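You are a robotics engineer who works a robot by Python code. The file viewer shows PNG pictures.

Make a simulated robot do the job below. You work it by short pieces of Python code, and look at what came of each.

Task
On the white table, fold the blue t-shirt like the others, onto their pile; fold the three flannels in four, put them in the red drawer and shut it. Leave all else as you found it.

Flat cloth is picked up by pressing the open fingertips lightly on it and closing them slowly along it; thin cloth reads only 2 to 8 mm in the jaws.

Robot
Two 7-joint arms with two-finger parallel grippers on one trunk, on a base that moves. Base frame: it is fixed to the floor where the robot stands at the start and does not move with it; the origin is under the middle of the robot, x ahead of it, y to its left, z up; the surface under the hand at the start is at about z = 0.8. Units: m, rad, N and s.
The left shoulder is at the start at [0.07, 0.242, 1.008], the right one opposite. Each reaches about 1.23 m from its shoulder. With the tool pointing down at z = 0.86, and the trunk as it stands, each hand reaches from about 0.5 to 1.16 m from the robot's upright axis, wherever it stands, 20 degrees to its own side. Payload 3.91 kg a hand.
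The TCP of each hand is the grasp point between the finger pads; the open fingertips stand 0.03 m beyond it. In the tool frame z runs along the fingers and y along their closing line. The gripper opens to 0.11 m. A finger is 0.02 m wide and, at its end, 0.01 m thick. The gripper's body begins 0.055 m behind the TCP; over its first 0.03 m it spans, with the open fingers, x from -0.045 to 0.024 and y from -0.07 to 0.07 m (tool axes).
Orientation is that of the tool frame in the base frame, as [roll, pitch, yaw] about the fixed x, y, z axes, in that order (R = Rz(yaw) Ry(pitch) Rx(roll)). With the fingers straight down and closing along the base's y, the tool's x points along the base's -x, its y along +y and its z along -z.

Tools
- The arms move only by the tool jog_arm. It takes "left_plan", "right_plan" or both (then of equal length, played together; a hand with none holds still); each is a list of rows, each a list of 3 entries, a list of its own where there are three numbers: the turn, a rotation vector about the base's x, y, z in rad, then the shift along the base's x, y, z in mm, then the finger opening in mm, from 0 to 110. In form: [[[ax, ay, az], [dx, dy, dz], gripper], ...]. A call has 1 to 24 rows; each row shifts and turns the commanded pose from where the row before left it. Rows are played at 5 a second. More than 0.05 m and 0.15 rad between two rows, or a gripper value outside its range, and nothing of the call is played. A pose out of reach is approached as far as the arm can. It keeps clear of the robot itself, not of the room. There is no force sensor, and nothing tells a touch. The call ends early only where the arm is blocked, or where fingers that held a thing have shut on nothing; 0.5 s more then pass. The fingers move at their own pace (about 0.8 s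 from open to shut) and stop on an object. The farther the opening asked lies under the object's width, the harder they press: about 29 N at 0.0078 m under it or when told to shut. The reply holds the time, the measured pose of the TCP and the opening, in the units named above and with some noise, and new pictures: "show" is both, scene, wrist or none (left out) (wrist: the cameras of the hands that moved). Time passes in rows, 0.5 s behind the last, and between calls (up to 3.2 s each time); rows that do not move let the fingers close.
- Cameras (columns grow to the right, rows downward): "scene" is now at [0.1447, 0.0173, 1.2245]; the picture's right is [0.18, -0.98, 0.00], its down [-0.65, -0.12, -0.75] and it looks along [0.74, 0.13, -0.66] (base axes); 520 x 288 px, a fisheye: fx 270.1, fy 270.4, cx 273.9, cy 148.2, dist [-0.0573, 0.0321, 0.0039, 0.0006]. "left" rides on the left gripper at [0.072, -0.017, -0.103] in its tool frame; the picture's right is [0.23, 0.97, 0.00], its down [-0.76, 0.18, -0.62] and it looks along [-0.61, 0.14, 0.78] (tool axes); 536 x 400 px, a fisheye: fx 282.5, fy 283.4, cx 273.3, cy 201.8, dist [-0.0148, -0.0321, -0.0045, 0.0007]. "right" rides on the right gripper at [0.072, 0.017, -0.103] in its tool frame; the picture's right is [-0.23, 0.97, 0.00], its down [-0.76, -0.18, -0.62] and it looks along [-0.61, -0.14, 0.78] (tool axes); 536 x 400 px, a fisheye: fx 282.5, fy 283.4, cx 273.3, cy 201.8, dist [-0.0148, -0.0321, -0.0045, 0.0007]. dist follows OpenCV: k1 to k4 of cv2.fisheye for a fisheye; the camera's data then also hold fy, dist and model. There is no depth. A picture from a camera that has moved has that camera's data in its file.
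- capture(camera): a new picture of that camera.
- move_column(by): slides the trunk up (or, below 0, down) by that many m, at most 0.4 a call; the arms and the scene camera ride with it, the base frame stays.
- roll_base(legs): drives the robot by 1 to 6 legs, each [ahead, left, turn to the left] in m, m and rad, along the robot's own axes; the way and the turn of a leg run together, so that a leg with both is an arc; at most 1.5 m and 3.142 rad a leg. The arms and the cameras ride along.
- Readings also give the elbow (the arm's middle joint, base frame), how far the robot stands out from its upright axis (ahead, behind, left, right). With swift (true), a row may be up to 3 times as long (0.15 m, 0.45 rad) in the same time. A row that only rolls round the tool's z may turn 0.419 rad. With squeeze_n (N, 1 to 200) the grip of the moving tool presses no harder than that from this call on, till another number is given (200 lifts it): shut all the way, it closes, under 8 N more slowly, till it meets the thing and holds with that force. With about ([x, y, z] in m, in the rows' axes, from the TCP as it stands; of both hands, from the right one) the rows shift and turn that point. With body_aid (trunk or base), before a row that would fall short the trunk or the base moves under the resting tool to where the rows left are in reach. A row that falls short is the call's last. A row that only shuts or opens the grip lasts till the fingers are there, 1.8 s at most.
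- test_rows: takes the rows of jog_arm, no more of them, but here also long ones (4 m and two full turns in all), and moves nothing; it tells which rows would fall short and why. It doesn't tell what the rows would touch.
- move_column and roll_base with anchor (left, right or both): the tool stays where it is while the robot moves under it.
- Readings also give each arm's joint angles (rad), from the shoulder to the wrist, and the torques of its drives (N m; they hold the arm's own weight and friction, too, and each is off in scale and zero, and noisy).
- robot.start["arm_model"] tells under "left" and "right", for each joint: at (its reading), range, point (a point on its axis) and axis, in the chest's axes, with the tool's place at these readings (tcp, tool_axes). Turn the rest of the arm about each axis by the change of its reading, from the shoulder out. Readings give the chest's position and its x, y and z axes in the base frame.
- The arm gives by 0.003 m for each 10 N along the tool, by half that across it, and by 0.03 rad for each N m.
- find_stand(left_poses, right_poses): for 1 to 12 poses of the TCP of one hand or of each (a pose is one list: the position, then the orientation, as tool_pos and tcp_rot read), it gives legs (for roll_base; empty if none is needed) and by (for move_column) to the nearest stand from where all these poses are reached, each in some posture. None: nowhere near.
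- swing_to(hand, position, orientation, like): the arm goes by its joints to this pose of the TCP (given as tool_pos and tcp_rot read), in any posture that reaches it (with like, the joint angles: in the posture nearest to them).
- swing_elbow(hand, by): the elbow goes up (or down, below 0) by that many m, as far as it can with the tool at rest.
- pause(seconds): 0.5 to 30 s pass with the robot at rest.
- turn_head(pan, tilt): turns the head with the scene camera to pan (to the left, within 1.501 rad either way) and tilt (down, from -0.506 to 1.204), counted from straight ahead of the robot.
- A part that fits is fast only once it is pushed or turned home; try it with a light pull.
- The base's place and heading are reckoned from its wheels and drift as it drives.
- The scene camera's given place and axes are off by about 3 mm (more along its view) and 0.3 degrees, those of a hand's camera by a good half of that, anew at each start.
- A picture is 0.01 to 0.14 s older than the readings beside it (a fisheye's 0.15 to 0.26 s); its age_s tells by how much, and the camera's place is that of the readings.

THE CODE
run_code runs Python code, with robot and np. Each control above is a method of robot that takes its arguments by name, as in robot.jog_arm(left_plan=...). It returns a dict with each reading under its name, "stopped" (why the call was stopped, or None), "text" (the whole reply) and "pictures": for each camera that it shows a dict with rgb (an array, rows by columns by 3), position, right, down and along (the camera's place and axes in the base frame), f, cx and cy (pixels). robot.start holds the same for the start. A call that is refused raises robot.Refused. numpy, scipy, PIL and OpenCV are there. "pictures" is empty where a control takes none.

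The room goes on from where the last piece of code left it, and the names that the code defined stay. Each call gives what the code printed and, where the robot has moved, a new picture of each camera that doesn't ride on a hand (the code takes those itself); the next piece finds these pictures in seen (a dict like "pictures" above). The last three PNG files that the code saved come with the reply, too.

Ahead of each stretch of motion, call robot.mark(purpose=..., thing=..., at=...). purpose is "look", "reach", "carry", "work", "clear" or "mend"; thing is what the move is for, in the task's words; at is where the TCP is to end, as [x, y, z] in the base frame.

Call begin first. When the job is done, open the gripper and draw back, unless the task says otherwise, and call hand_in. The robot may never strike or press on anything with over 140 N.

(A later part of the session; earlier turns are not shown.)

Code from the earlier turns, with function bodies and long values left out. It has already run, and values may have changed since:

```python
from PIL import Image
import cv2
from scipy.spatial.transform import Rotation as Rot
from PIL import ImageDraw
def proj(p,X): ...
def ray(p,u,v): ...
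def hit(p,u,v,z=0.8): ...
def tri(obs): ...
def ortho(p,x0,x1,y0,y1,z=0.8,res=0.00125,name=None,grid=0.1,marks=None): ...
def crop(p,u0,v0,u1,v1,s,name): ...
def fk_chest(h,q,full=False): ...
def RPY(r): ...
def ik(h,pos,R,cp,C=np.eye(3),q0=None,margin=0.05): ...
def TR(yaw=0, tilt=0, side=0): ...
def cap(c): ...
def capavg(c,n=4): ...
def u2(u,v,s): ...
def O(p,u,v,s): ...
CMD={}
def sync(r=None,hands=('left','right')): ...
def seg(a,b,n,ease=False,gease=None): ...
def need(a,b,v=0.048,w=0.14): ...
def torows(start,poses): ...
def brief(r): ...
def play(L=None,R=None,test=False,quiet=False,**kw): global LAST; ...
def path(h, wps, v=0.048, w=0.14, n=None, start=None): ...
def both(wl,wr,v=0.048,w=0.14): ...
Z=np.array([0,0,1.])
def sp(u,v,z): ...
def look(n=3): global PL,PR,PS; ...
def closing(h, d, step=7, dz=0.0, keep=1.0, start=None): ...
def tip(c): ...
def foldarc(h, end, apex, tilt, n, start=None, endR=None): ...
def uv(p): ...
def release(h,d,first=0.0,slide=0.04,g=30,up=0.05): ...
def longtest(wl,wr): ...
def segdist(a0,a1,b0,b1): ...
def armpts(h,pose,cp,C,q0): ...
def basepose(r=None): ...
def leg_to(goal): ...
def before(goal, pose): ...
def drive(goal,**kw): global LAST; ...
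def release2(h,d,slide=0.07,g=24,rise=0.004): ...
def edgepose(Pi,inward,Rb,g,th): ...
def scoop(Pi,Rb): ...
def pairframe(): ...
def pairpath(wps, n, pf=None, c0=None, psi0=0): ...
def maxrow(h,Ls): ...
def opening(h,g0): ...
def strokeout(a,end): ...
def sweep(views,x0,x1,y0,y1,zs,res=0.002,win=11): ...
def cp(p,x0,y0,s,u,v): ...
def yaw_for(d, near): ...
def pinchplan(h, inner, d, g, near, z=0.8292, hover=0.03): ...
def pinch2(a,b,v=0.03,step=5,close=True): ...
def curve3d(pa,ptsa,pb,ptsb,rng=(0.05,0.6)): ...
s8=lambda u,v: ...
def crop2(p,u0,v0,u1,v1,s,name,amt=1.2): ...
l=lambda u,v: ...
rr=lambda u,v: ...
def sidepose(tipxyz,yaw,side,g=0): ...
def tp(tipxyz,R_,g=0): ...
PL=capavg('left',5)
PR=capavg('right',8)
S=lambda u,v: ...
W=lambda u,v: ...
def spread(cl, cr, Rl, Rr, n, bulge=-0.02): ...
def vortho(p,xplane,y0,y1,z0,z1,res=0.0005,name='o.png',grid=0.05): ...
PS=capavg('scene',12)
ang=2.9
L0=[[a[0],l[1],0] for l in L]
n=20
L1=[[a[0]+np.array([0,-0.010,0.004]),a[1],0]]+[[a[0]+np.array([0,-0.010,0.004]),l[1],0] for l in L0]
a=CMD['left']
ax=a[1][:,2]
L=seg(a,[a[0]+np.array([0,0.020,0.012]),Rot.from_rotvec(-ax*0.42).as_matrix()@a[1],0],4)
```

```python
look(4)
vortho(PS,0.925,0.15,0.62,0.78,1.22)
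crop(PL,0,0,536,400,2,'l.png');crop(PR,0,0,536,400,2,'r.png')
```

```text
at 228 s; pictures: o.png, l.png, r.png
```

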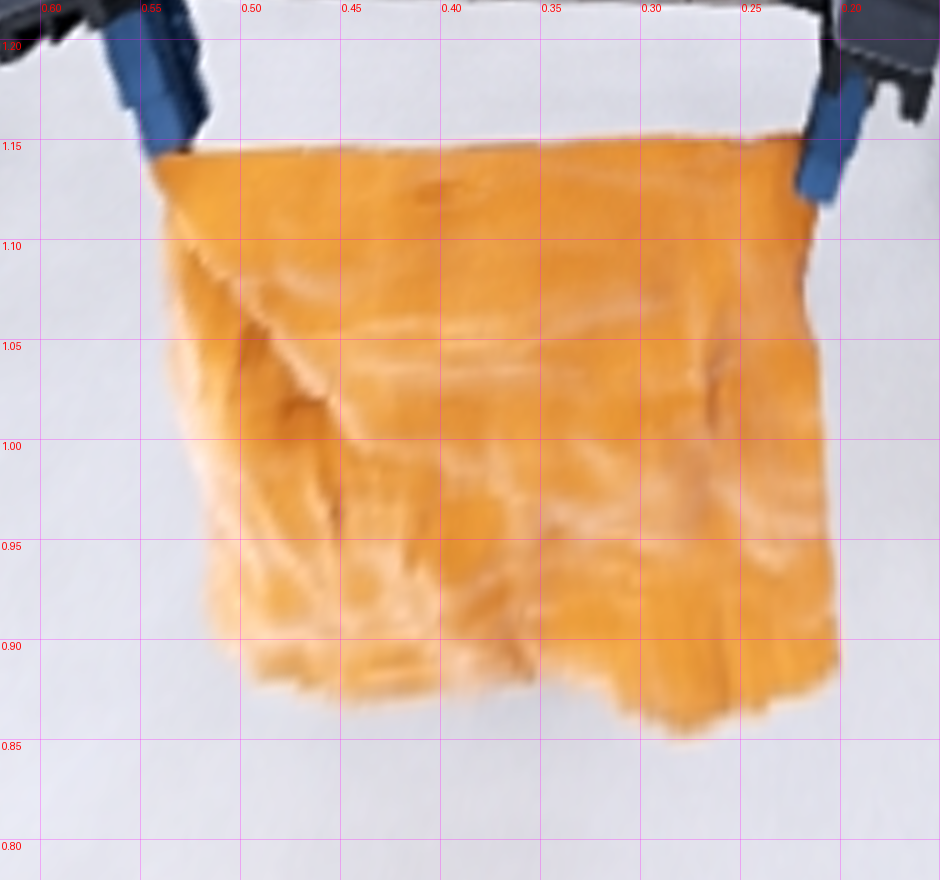

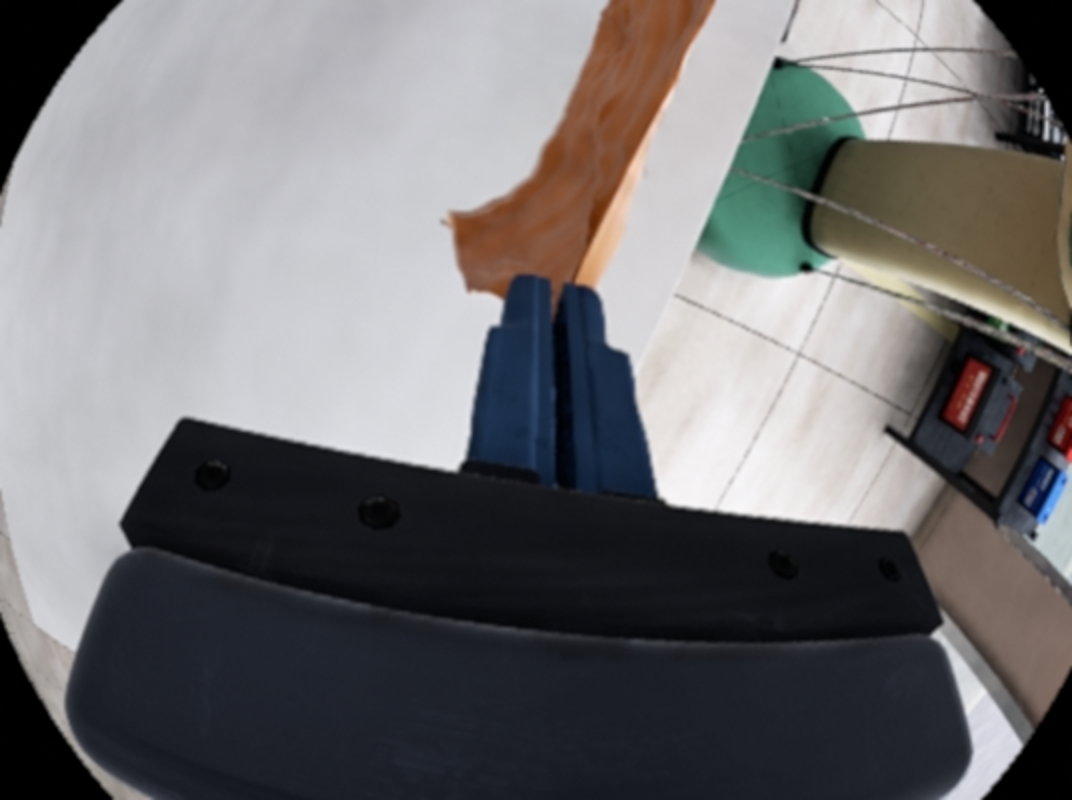

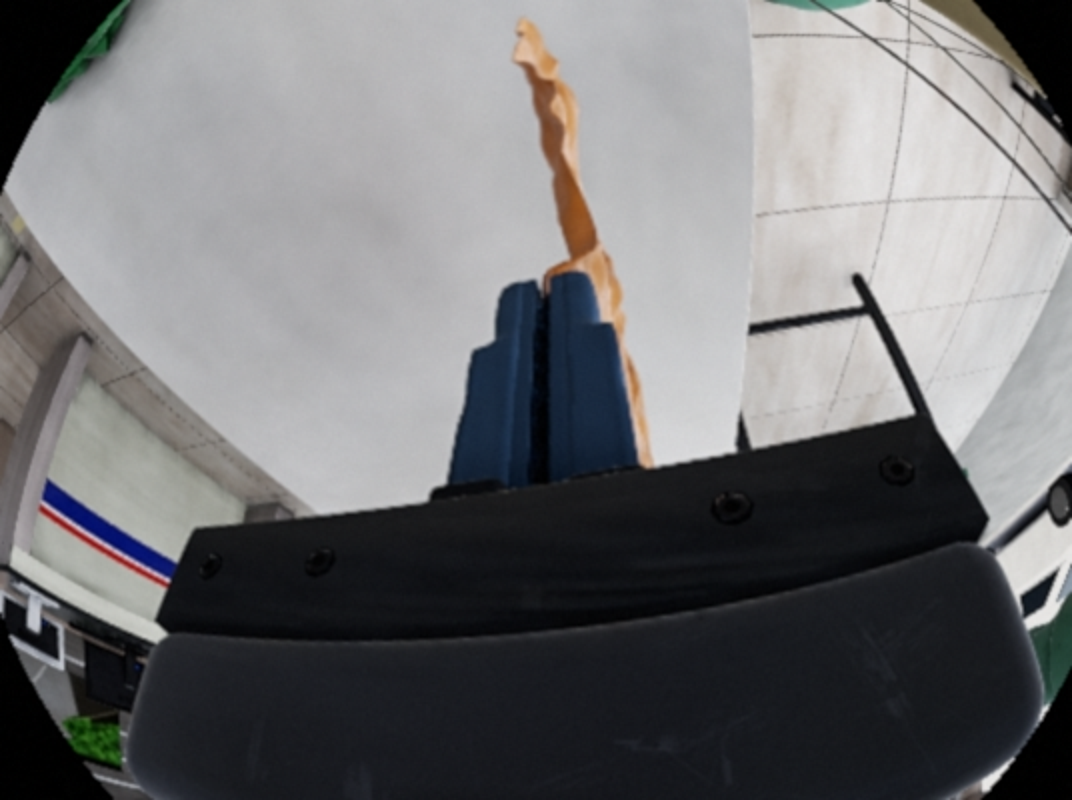

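```python
for u,v in [(605,0),(575,80),(545,150),(525,180),(490,205),(448,213),(458,255),(470,290)]:
    print((u,v),hit(PL,*u2(u,v,2),z=0.885).round(3))
print(tip(CMD['left']),tip(CMD['right']))
crop2(PL,200,60,330,170,8,'b.png')
```

```text
(605, 0) [0.922 0.341 0.885]
(575, 80) [0.919 0.412 0.885]
(545, 150) [0.921 0.47  0.885]
(525, 180) [0.926 0.495 0.885]
(490, 205) [0.944 0.52  0.885]
(448, 213) [0.97  0.535 0.885]
(458, 255) [0.953 0.562 0.885]
(470, 290) [0.937 0.583 0.885]
[0.93  0.535 1.146] [0.92  0.215 1.13 ]
at 228 s; pictures: b.png
```

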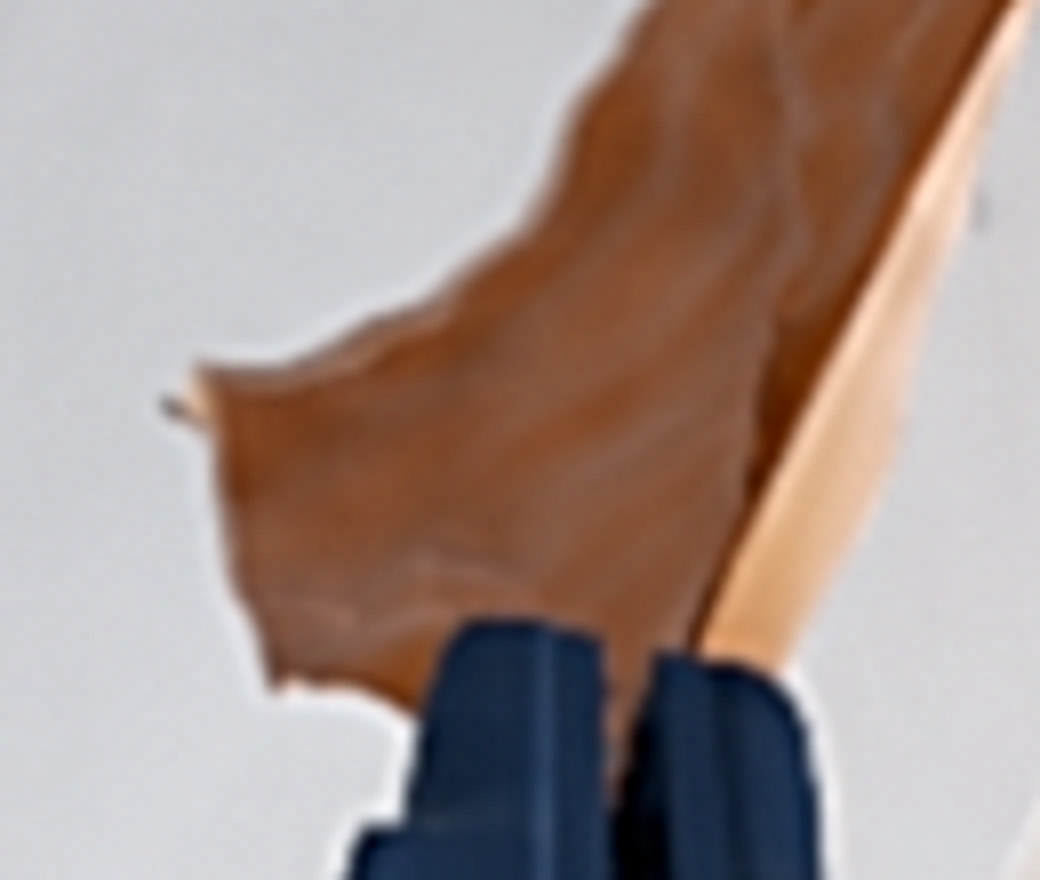

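```python
pf=pairframe(); print(pf[0])
L,R=pairpath([([0.965,0.375,1.075],0),([1.06,0.375,1.005],0),([1.17,0.375,0.935],0),([1.235,0.375,0.892],0)],15)
print(maxrow('left',L),maxrow('right',R)); t=play(L=L,R=R,test=True)
if 'every row' in t['text']:
    robot.mark(purpose='work',thing='orange flannel',at=R[-1][0].tolist())
    r=play(L=L,R=R)
look(4)
ortho(PS,0.85,1.35,0.1,0.65,z=0.802,res=0.0006,name='o.png',grid=0.05)
crop(PL,0,0,536,400,2,'l.png');crop(PR,0,0,536,400,2,'r.png')
```

```text
[0.925 0.375 1.138]
(np.float64(29.8), np.float64(0.0)) (np.float64(29.8), np.float64(0.0))
every row is in reach
left [1.2395, 0.5432, 0.9283] err mm [-0.8 -0.7 -0.4] rad [-0.003 -0.001 -0.002] grip 0.0018 q [1.419, 0.902, -1.696, 1.456, 1.772, -1.155, 2.225] tau [43.04, 6.79, 19.08, 0.83, 0.62, -0.17, 0.04] elb [0.81, 0.841, 1.248]
right [1.2289, 0.2058, 0.913] err mm [-0.8 -0.3  0.3] rad [ 0.002 -0.002 -0.001] grip 0.0018 q [1.208, 0.417, -1.4, 1.415, 1.408, -1.281, -0.625] tau [59.45, 2.42, 17.79, 6.49, 0.26, -0.05, -0.39] elb [0.892, -0.235, 1.133]
t 231.1 stopped None chest [0.3734, 0.2152, 1.307]
at 231 s; pictures: scene, o.png, l.png, r.png
```

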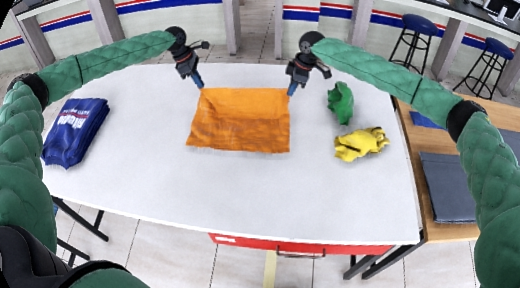

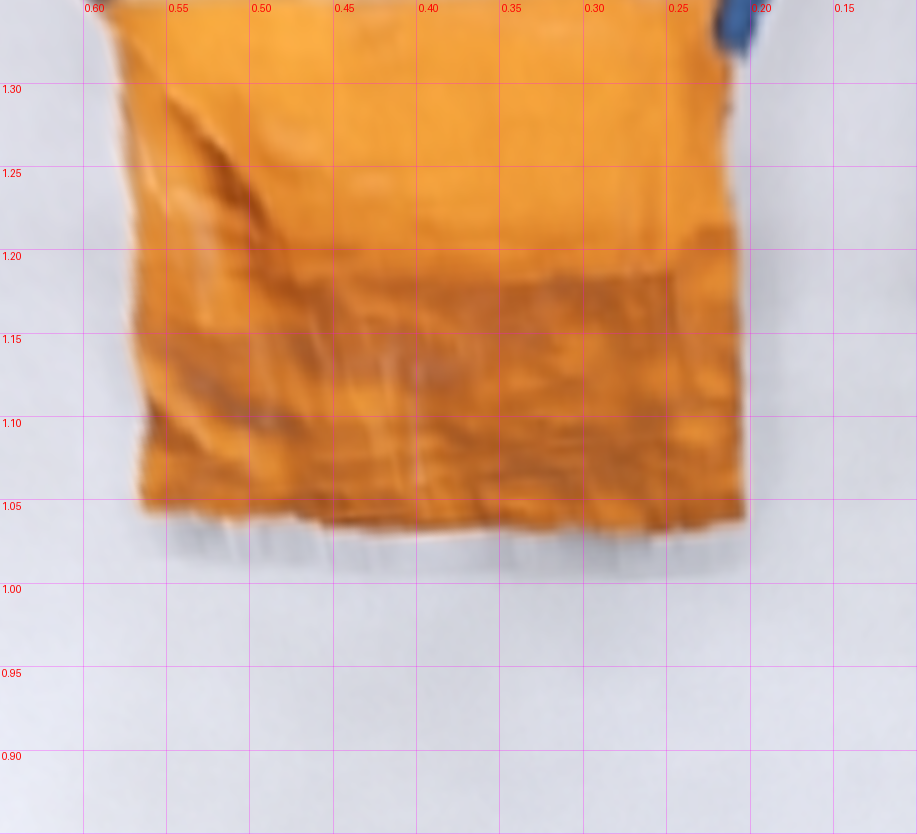

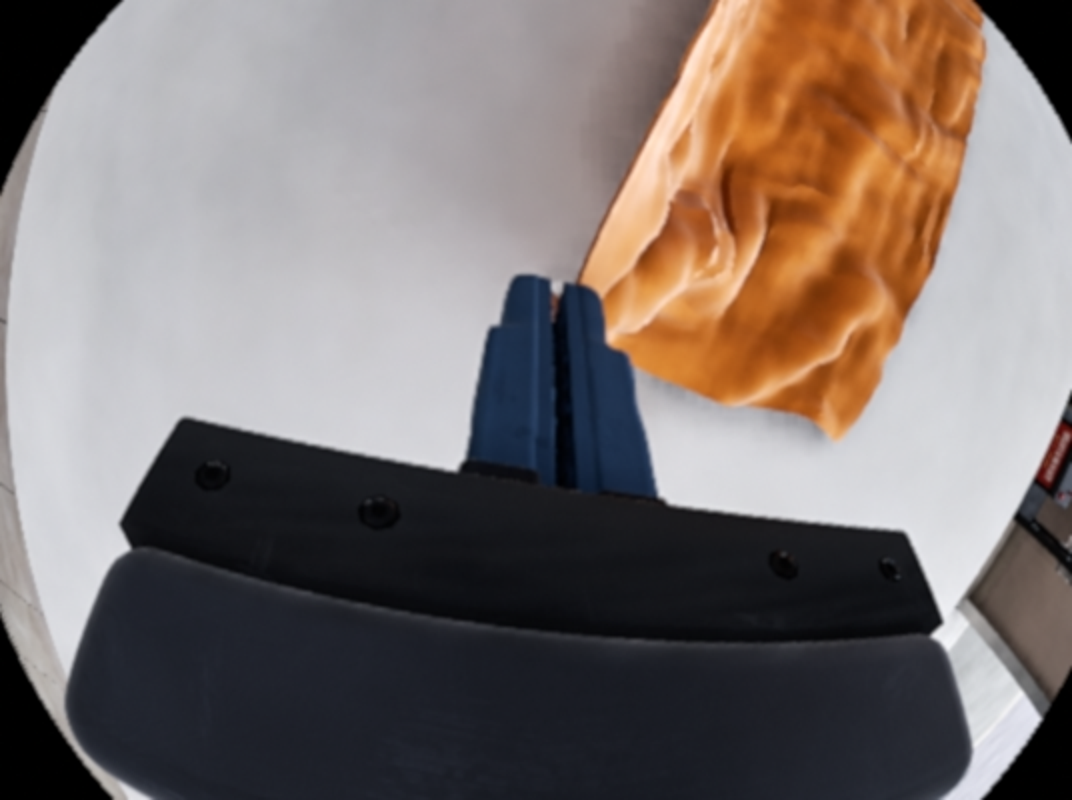

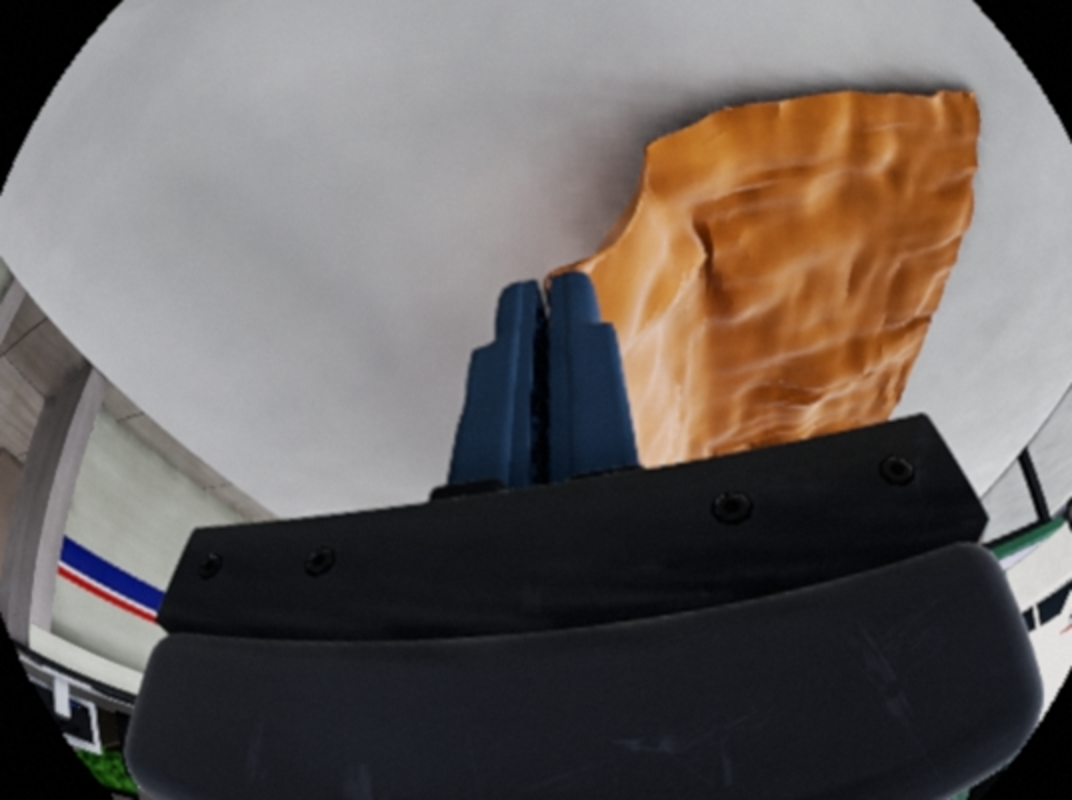

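```python
def lean(R_,ang,axis=(0,-1,0)): return Rot.from_rotvec(np.array(axis,float)*ang).as_matrix()@R_
Rl,Rr=CMD['left'][1].copy(),CMD['right'][1].copy()
print(lean(Rl,0.6)[:,2])
wl=[tp([1.19,0.536,0.928],lean(Rl,0.15)),tp([1.12,0.537,0.918],lean(Rl,0.35)),tp([1.068,0.538,0.875],lean(Rl,0.52)),tp([1.048,0.538,0.838],lean(Rl,0.6))]
wr=[tp([1.185,0.215,0.910],lean(Rr,0.15)),tp([1.125,0.215,0.902],lean(Rr,0.35)),tp([1.078,0.215,0.866],lean(Rr,0.52)),tp([1.062,0.215,0.836],lean(Rr,0.6))]
L,R=both(wl,wr,v=0.028)
print(len(L),maxrow('left',L),maxrow('right',R)); t=play(L=L,R=R,test=True)
if 'every row' in t['text']:
    robot.mark(purpose='work',thing='orange flannel',at=R[-1][0].tolist())
    r=play(L=L,R=R)
look(4)
ortho(PS,0.9,1.3,0.1,0.65,z=0.802,res=0.0006,name='o.png',grid=0.05)
crop(PL,0,0,536,400,2,'l.png');crop(PR,0,0,536,400,2,'r.png')
```

```text
[ 0.53088868 -0.29533922 -0.79431225]
11 (np.float64(25.1), np.float64(0.066)) (np.float64(22.0), np.float64(0.067))
every row is in reach
left [1.0314, 0.5453, 0.861] err mm [-0.7 -1.6 -0.8] rad [-0.002  0.005 -0.006] grip 0.0018 q [1.178, 1.267, -1.744, 2.096, 0.698, -0.614, 2.882] tau [24.62, 17.27, 15.58, 5.4, 0.27, -0.26, 0.04] elb [0.634, 0.951, 1.227]
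right [1.0456, 0.2057, 0.8598] err mm [ 0.  -0.4  0.3] rad [0.001 0.003 0.001] grip 0.0018 q [1.019, 0.627, -1.541, 2.018, 0.471, -1.096, -0.103] tau [45.58, 7.36, 15.13, 10.29, -0.62, -0.41, -0.24] elb [0.803, -0.333, 1.068]
t 233.9 stopped None chest [0.3694, 0.2155, 1.3072]
at 234 s; pictures: scene, o.png, l.png, r.png
```

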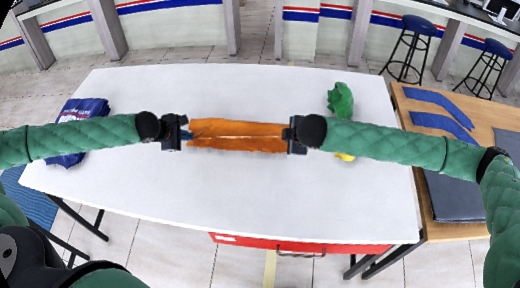

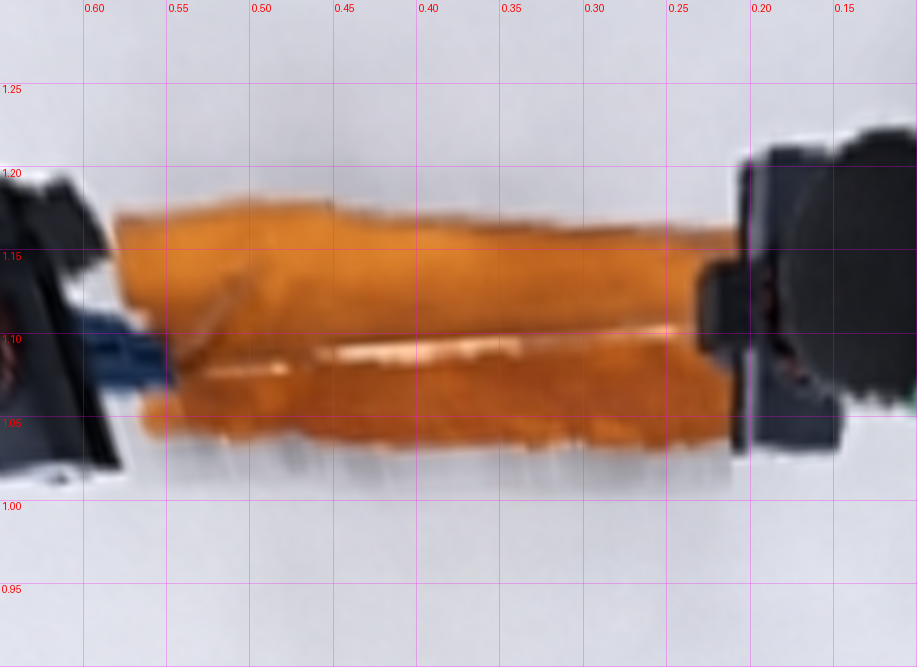

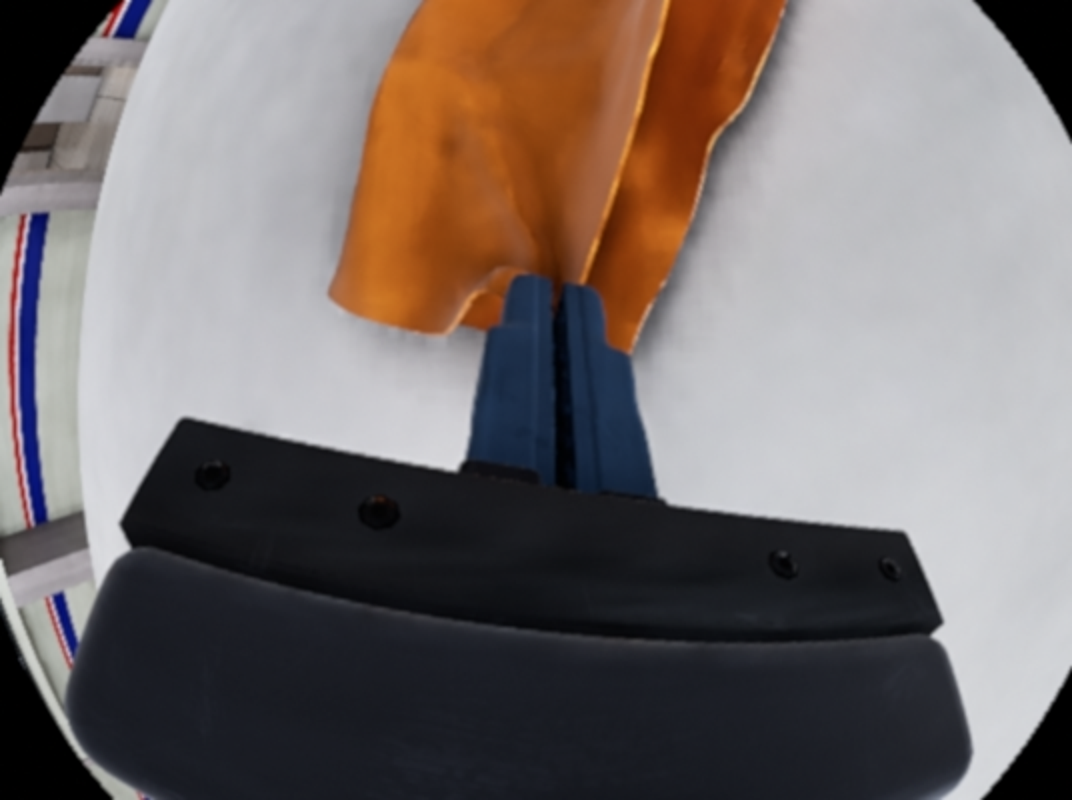

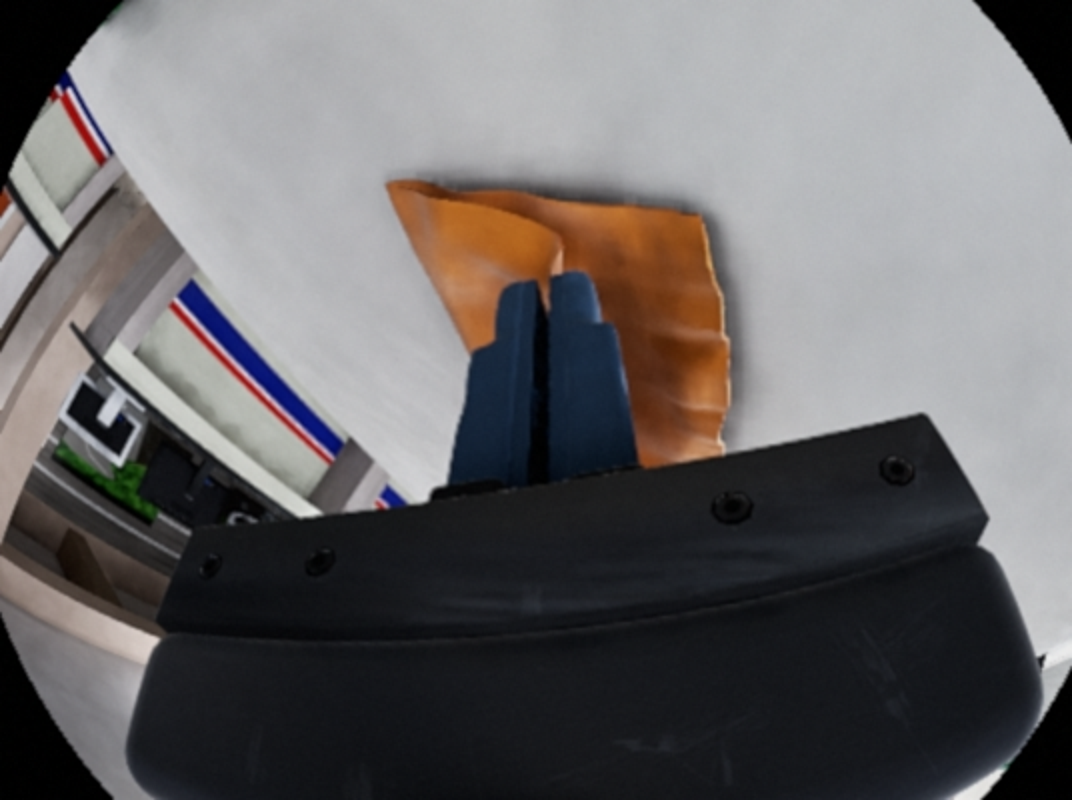

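```python
print('D',hit(PR,*u2(702,214,2),z=0.803).round(3),'G',hit(PR,*u2(390,184,2),z=0.81).round(3))
for q in [(635,350),(665,280),(710,150),(783,10),(330,295)]: print(hit(PL,*u2(*q,2),z=0.803 if q[0]>400 else 0.815).round(3))
print(tip(CMD['left']),tip(CMD['right']))
```

```text
D [1.03  0.199 0.803] G [1.138 0.197 0.81 ]
[1.029 0.542 0.803]
[1.029 0.517 0.803]
[1.03  0.474 0.803]
[1.023 0.415 0.803]
[1.15  0.569 0.815]
[1.048 0.538 0.838] [1.062 0.215 0.836]
at 234 s; pictures: none, as the robot has not moved
```

```python
Rl,Rr=CMD['left'][1].copy(),CMD['right'][1].copy()
L=seg(CMD['left'],tp([1.031,0.541,0.821],Rl),3); R=seg(CMD['right'],tp([1.046,0.213,0.821],Rr),3)
def letgo(a,g=20,back=0.04,extra=(0,0,0)):
    ax=a[1][:,2]; e=np.array(extra,float)
    return [[a[0],a[1],g],[a[0]-ax*back*0.3+e*0.3,a[1],g],[a[0]-ax*back*0.65+e*0.65,a[1],g],[a[0]-ax*back+e,a[1],g]]
L+=letgo(L[-1],extra=(-0.012,0,-0.008)); R+=letgo(R[-1],extra=(-0.015,0,-0.010))
play(L=L,R=R,test=True)
wl=[L[-1],tp([1.0,0.52,0.93],TR(1.0,0.2),50),tp([1.058,0.382,0.90],TR(0,0.35),66),tp([1.058,0.382,0.803],TR(0,0.35),66)]
wr=[R[-1],tp([1.08,0.24,0.93],TR(2.2,0.3),50),tp([1.128,0.382,0.90],TR(np.pi,0.35),66),tp([1.128,0.382,0.803],TR(np.pi,0.35),66)]
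longtest(wl,wr)
Lrel,Rrel=L,R
```

```text
every row is in reach
every row is in reach
at 234 s; pictures: scene
```

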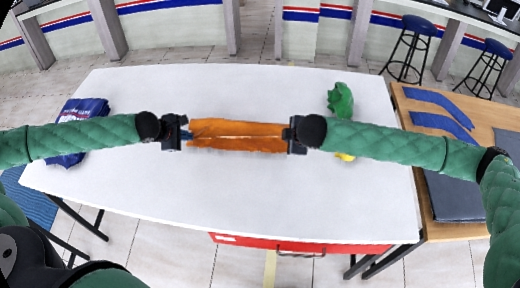

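```python
for sp,tl in [(0.07,0.25),(0.07,0.15),(0.07,0.0),(0.03,0.0),(0.09,0.15)]:
    wl=[Lrel[-1],tp([1.0,0.52,0.93],TR(1.0,0.2),50),tp([1.093-sp/2,0.382,0.90],TR(0,tl),66),tp([1.093-sp/2,0.382,0.803],TR(0,tl),66)]
    wr=[Rrel[-1],tp([1.08,0.24,0.93],TR(2.2,0.3),50),tp([1.093+sp/2,0.382,0.90],TR(np.pi,tl),66),tp([1.093+sp/2,0.382,0.803],TR(np.pi,tl),66)]
    print(sp,tl,end=' '); longtest(wl,wr)
```

```text
0.07 0.25 every row is in reach
0.07 0.15 every row is in reach
0.07 0.0 left hand would fall short: row 3, 4 (row 3: the arm would meet the other arm; short by 0.017 m and 0.122 rad; another posture of the arm reaches the last pose; with body_aid the robot looks for a place from which the rows are in reach)
right hand would fall short: row 3, 4 (row 3: the arm would meet the other arm; short by 0.015 m and 0.087 rad; another posture of the arm reaches the last pose; with body_aid the robot looks for a place from which the rows are in reach)
0.03 0.0 left hand would fall short: row 3 (row 3: the arm would meet the other arm; short by 0.035 m and 0.227 rad; another posture of the arm reaches the last pose; with body_aid the robot looks for a place from which the rows are in reach)
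right hand would fall short: row 3 (row 3: the arm would meet the other arm; short by 0.029 m and 0.192 rad; another posture of the arm reaches the last pose; with body_aid the robot looks for a place from which the rows are in reach)
0.09 0.15 every row is in reach
at 234 s; pictures: scene
```

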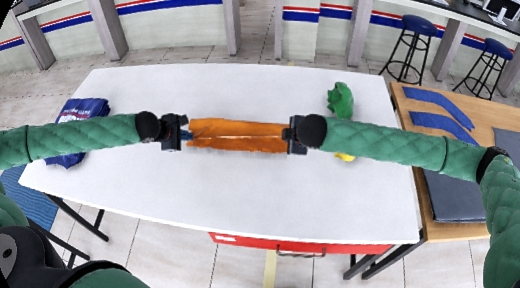

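```python
robot.mark(purpose='work',thing='orange flannel',at=Rrel[2][0].tolist())
wl=[tp([1.0,0.52,0.90],TR(1.1,0.1,0),50),tp([1.03,0.39,0.915],TR(0,0.2),66)]
wr=[tp([1.07,0.22,0.90],TR(2.1,0.25),50),tp([1.155,0.375,0.915],TR(np.pi,0.2),66)]
n=max(len(path('left',wl,start=Lrel[-1])),len(path('right',wr,start=Rrel[-1])))
L2=path('left',wl,n=n,start=Lrel[-1]);R2=path('right',wr,n=n,start=Rrel[-1])
print(n,maxrow('left',Lrel+L2),maxrow('right',Rrel+R2))
r=play(L=Lrel,R=Rrel)
t=play(L=L2,R=R2,test=True)
if 'every row' in t['text']:
    robot.mark(purpose='reach',thing='orange flannel',at=R2[-1][0].tolist())
    r=play(L=L2,R=R2)
look(4)
ortho(PS,0.9,1.3,0.1,0.65,z=0.804,res=0.0006,name='o.png',grid=0.05)
ortho(PL,0.9,1.3,0.1,0.65,z=0.804,res=0.0006,name='a.png',grid=0.05)
ortho(PR,0.9,1.3,0.1,0.65,z=0.804,res=0.0006,name='b.png',grid=0.05)
```

```text
16 (np.float64(16.1), np.float64(0.136)) (np.float64(22.6), np.float64(0.128))
left [0.9816, 0.5609, 0.8674] err mm [-0.2 -0.8 -1.2] rad [-0.004  0.007  0.003] grip 0.0198 q [1.157, 1.354, -1.758, 2.185, 0.635, -0.611, 2.923] tau [20.43, 15.91, 15.46, 5.86, 0.45, 0.29, 0.04] elb [0.592, 0.968, 1.24]
right [0.9919, 0.1916, 0.8665] err mm [-0.7 -0.7  0.7] rad [0.    0.007 0.002] grip 0.0198 q [0.995, 0.679, -1.557, 2.136, 0.422, -1.148, -0.054] tau [40.69, 6.76, 14.25, 10.06, -0.39, 0.0, 0.04] elb [0.783, -0.355, 1.066]
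t 236.5 stopped None chest [0.3684, 0.2153, 1.3064]
every row is in reach
left [1.0237, 0.3893, 0.9429] err mm [-0.3 -0.7 -1.5] rad [0.    0.001 0.002] grip 0.0648 q [1.541, 0.89, -1.902, 2.136, 1.145, -1.239, 1.381] tau [35.41, 2.59, 17.25, 3.82, 0.35, -0.07, 0.03] elb [0.818, 0.838, 1.286]
right [1.1595, 0.3744, 0.9451] err mm [-1.5 -0.6  0.7] rad [-0.004 -0.001  0.004] grip 0.067 q [1.377, 0.098, -1.611, 1.274, 1.574, -1.538, -2.004] tau [59.17, -3.72, 16.58, 5.08, 0.34, -0.26, -0.16] elb [0.951, -0.066, 1.203]
t 240.5 stopped None chest [0.3728, 0.2163, 1.3077]
at 241 s; pictures: scene, o.png, a.png, b.png
```

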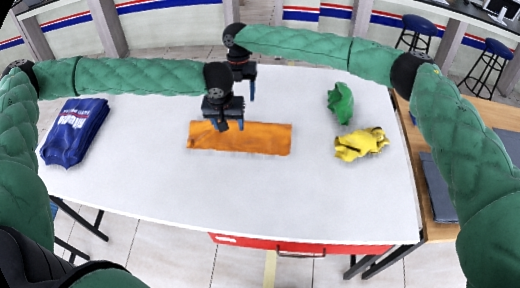

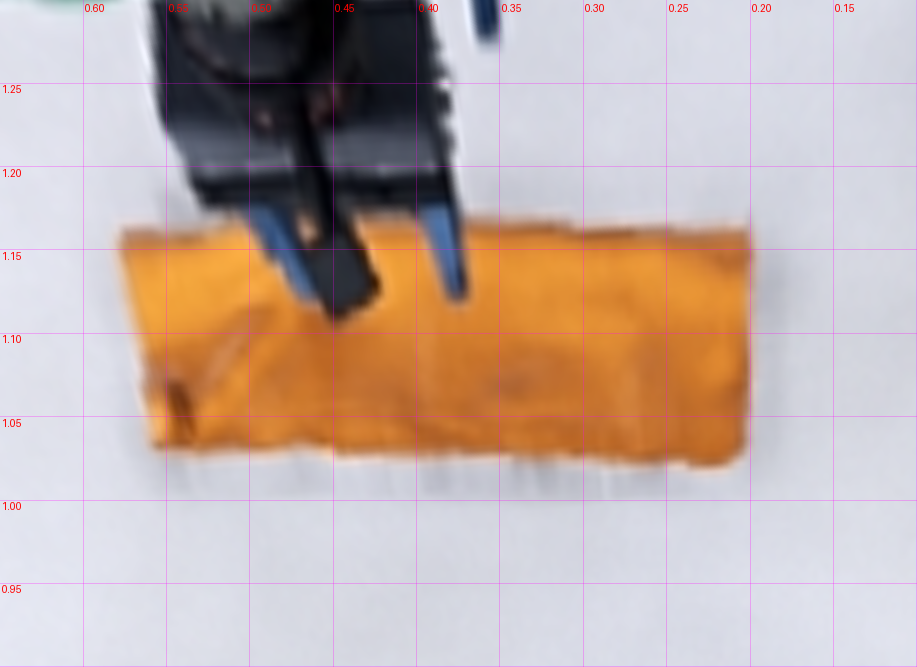

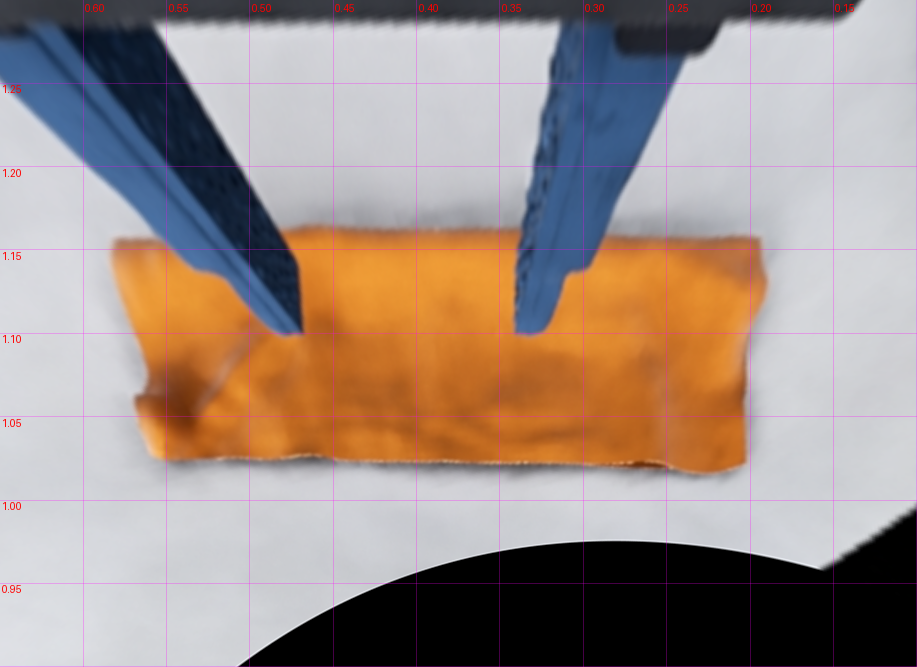

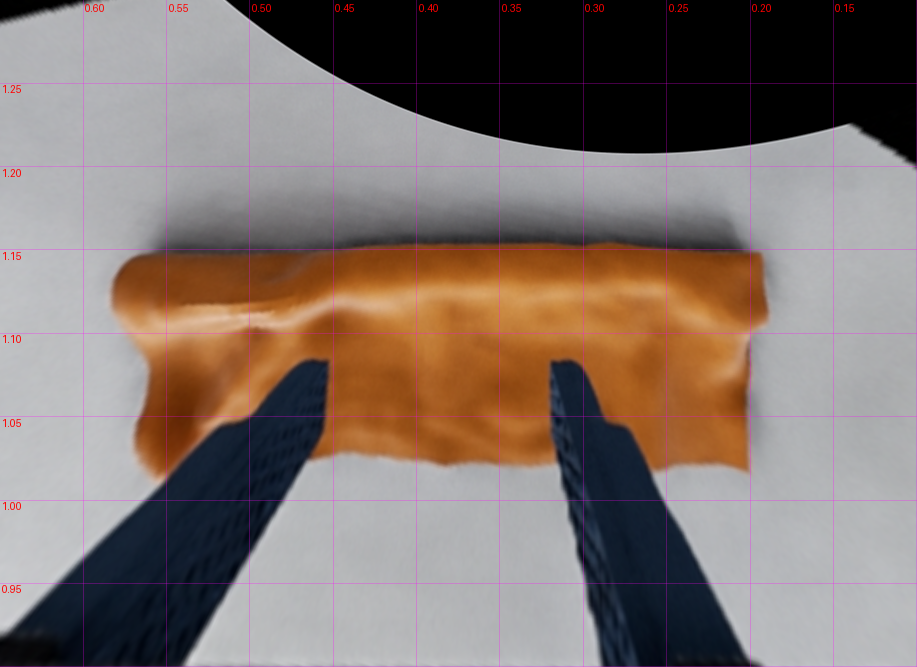

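```python
def midpinch(pl,Rl,pr,Rr,g=66,z=0.801,hover=0.03,step=6,v=0.03):
    wl=[tp([pl[0],pl[1],z+hover],Rl,g),tp([pl[0],pl[1],z],Rl,g)]; wr=[tp([pr[0],pr[1],z+hover],Rr,g),tp([pr[0],pr[1],z],Rr,g)]
    L,R=both(wl,wr,v=v)
    L=L[:-1]+seg(L[-2],L[-1],2);R=R[:-1]+seg(R[-2],R[-1],2)
    L=L+[L[-1]]+closing('left',[0,0,0],step=step,keep=0,start=L[-1]); R=R+[R[-1]]+closing('right',[0,0,0],step=step,keep=0,start=R[-1])
    return L,R
L,R=midpinch([1.049,0.383],TR(-0.01,0.2),[1.129,0.382],TR(np.pi-0.01,0.2))
print(len(L),maxrow('left',L),maxrow('right',R)); t=play(L=L,R=R,test=True)
if 'every row' in t['text']:
    robot.mark(purpose='reach',thing='orange flannel',at=R[-1][0].tolist())
    r=play(L=L,R=R)
look(2)
crop(PS,130,40,330,190,5,'s.png')
```

```text
19 (np.float64(26.3), np.float64(0.003)) (np.float64(26.6), np.float64(0.003))
every row is in reach
left [1.0428, 0.3823, 0.8333] err mm [-0.2 -0.8  2.9] rad [ 0.002 -0.001  0.002] grip 0.012 q [1.405, 0.817, -1.944, 1.99, 1.021, -1.131, 1.379] tau [29.92, 3.18, 10.94, 5.09, 1.06, 0.03, 0.05] elb [0.838, 0.809, 1.229]
right [1.1339, 0.3818, 0.833] err mm [-1.1 -0.1  2.6] rad [ 0.002 -0.001  0.003] grip 0.004 q [1.272, 0.073, -1.681, 1.23, 1.508, -1.424, -2.002] tau [54.35, -3.12, 12.43, 3.65, -0.23, -0.17, -0.24] elb [0.937, -0.053, 1.145]
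t 249.7 stopped None chest [0.3707, 0.216, 1.307]
at 250 s; pictures: scene, l.png, r.png, s.png
```

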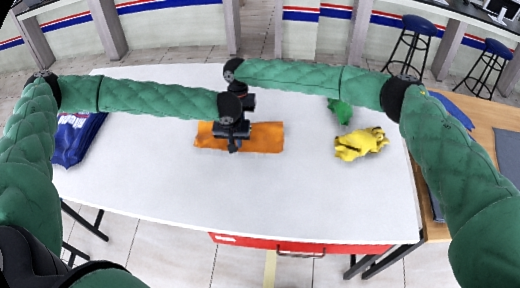

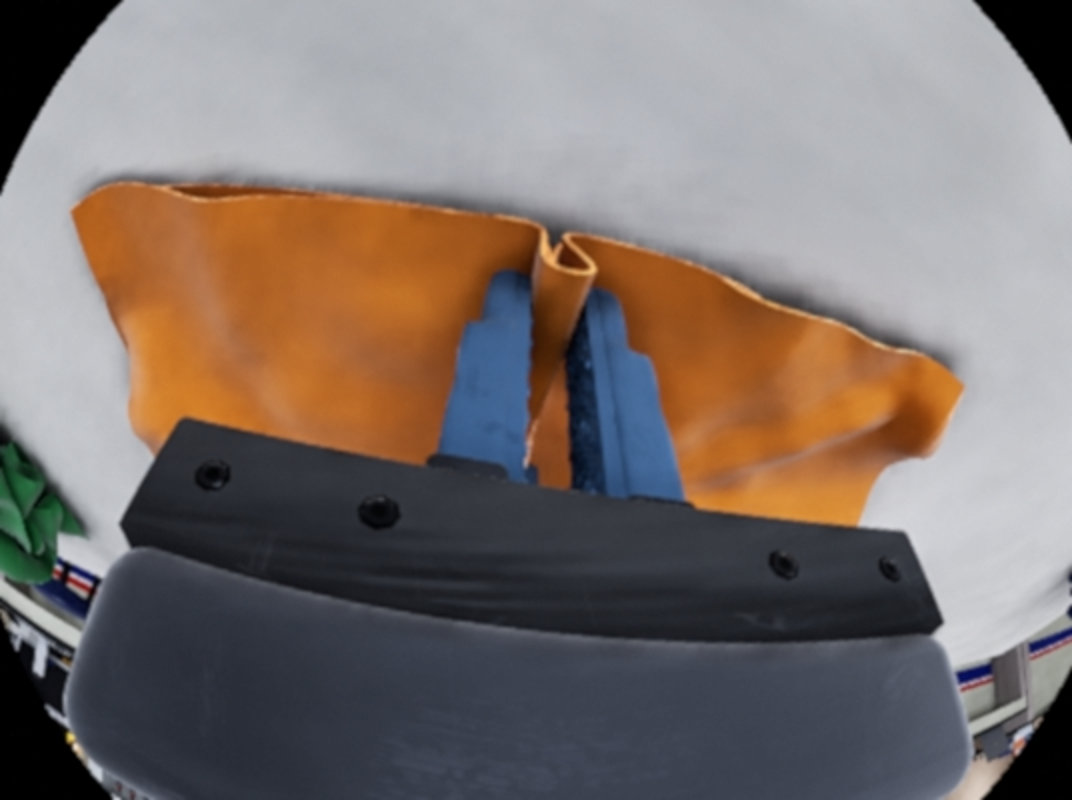

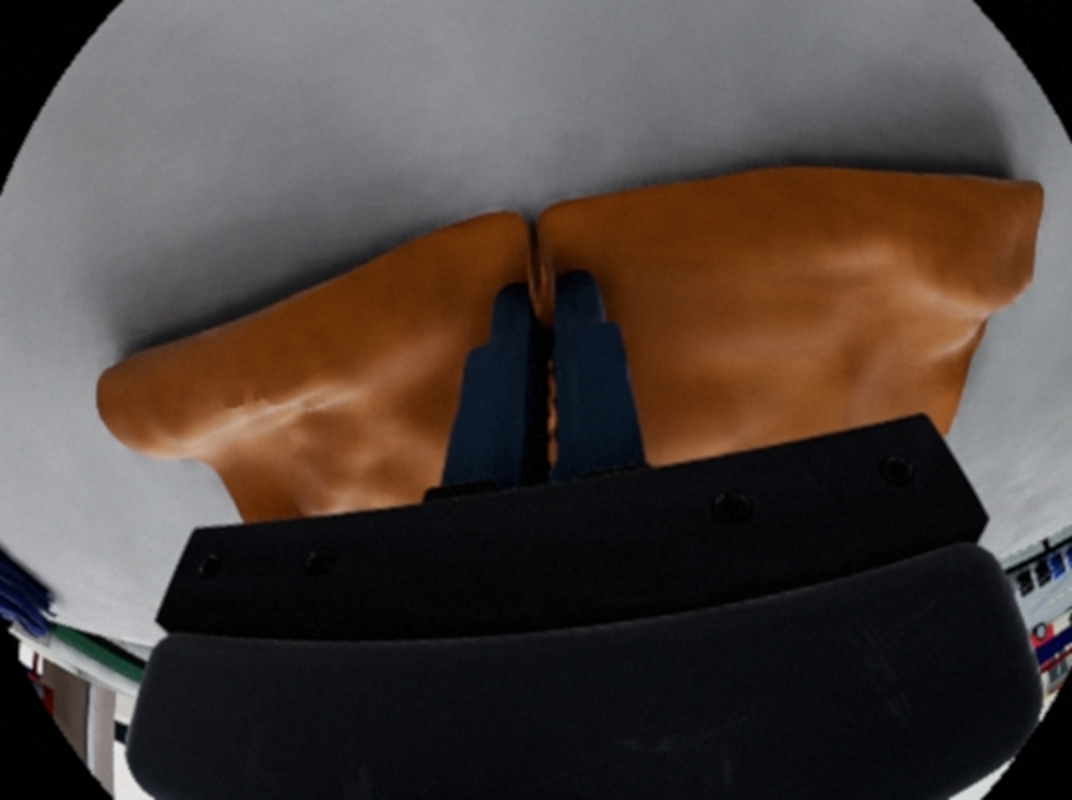

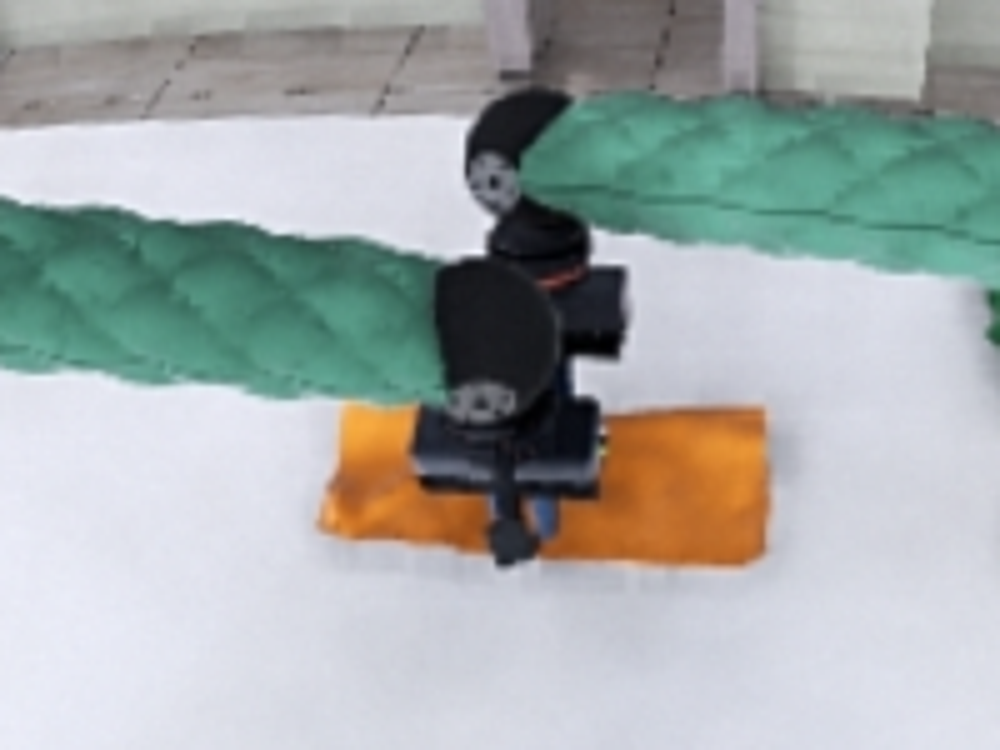

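```python
def pairgo(wps,pf,start=None,v=0.035,w=0.13,n=None):
    # wps: [(centre, rotation from the frame's own)]
    c,rel=pf; st=start or [c,np.eye(3),0]
    pp=path(None,[[w_[0],w_[1],0] for w_ in wps],n=n,start=st,v=v,w=w)
    return [[[p[0]+p[1]@d,p[1]@R_,g] for p in pp] for h,d,R_,g in rel]+[pp[-1]]
def Rzy(psi,ln):
    # turn about z, then lean: ln>0 makes the tips point toward -x (wrists lead in +x)
    return Rot.from_euler('y',ln).as_matrix()@Rot.from_euler('z',psi).as_matrix()
PF=pairframe(); c=PF[0]; print(c,(Rzy(0,0.5)@np.array([0,0,-1.])))
q=-np.pi/2-0.025
W1=[(c+Z*0.02,np.eye(3)),(c+np.array([-0.01,0,0.17]),Rzy(-0.1,0)),([0.96,0.42,1.01],Rzy(-0.9,0.1)),([0.80,0.46,1.01],Rzy(q,0.8))]
W2=[([0.79,0.46,0.97],Rzy(q,0.9)),([0.86,0.46,0.89],Rzy(q,0.9)),([0.98,0.46,0.822],Rzy(q,0.85))]
def pairtest(W,pf):
    c,rel=pf
    longtest(*[[[np.array(w_[0])+w_[1]@d,w_[1]@R_,g] for w_ in W] for h,d,R_,g in rel])
pairtest(W1+W2,PF)
L,R,ST=pairgo(W1,PF); print(len(L),maxrow('left',L),maxrow('right',R))
```

```text
[1.089  0.3825 0.801 ] [-0.47942554  0.         -0.87758256]
every row is in reach
21 (np.float64(31.1), np.float64(0.128)) (np.float64(31.1), np.float64(0.128))
at 250 s; pictures: scene
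```

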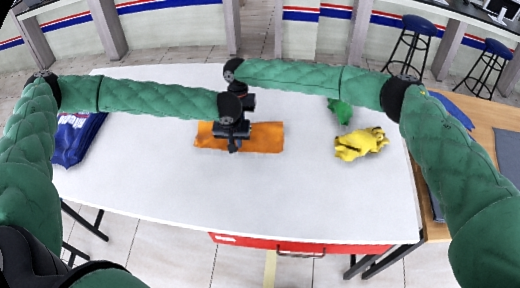

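```python
def widen(pf,dtilt=0.08,dgap=0.004):
    c,rel=pf; tl=rel[0][1]+0.03*rel[0][2][:,2]; u=tl/np.linalg.norm(tl); out=[]
    for (h,d,R_,g),s in zip(rel,[1,-1]):
        t=d+0.03*R_[:,2]+u*s*dgap/2; R2=Rot.from_rotvec(np.cross(Z,u*s)*dtilt).as_matrix()@R_
        out.append((h,t-0.03*R2[:,2],R2,g))
    return c,out
PF2=widen(PF)
La,Ra,ST=pairgo(W1,PF); Lb,Rb,ST=pairgo(W1,PF2)
def blend(A,B,k):
    out=[]
    for i,(a,b) in enumerate(zip(A,B)):
        s=min(1,(i+1)/k); out.append([a[0]*(1-s)+b[0]*s,Rot.from_rotvec(Rot.from_matrix(b[1]@a[1].T).as_rotvec()*s).as_matrix()@a[1],b[2]])
    return out
L,R=blend(La,Lb,5),blend(Ra,Rb,5)
print(PF2[1][0][2][:,2],maxrow('left',L),maxrow('right',R)); t=play(L=L,R=R,test=True)
if 'every row' in t['text']:
    robot.mark(purpose='work',thing='orange flannel',at=R[-1][0].tolist())
    r=play(L=L,R=R)
look(2)
```

```text
[ 0.27633965 -0.00295766 -0.96105549] (np.float64(31.1), np.float64(0.128)) (np.float64(31.0), np.float64(0.128))
every row is in reach
left [0.8213, 0.5098, 1.027] err mm [-0.7 -0.5 -1.7] rad [-0.     0.004 -0.003] grip 0.0042 q [1.602, 1.244, -1.93, 2.203, 2.203, -1.518, -0.613] tau [24.9, 1.48, 15.81, 3.88, 1.11, -0.82, 0.08] elb [0.661, 0.946, 1.3]
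right [0.8184, 0.4091, 1.0324] err mm [-1.  -0.6  1. ] rad [ 0.     0.002 -0.   ] grip 0.004 q [1.262, 0.25, -1.532, 1.916, 2.037, -1.302, 0.113] tau [48.7, -2.77, 16.69, 7.79, 0.95, -0.33, -0.18] elb [0.925, -0.148, 1.146]
t 254.5 stopped None chest [0.3705, 0.2172, 1.3063]
at 255 s; pictures: scene, l.png, r.png, s.png
```

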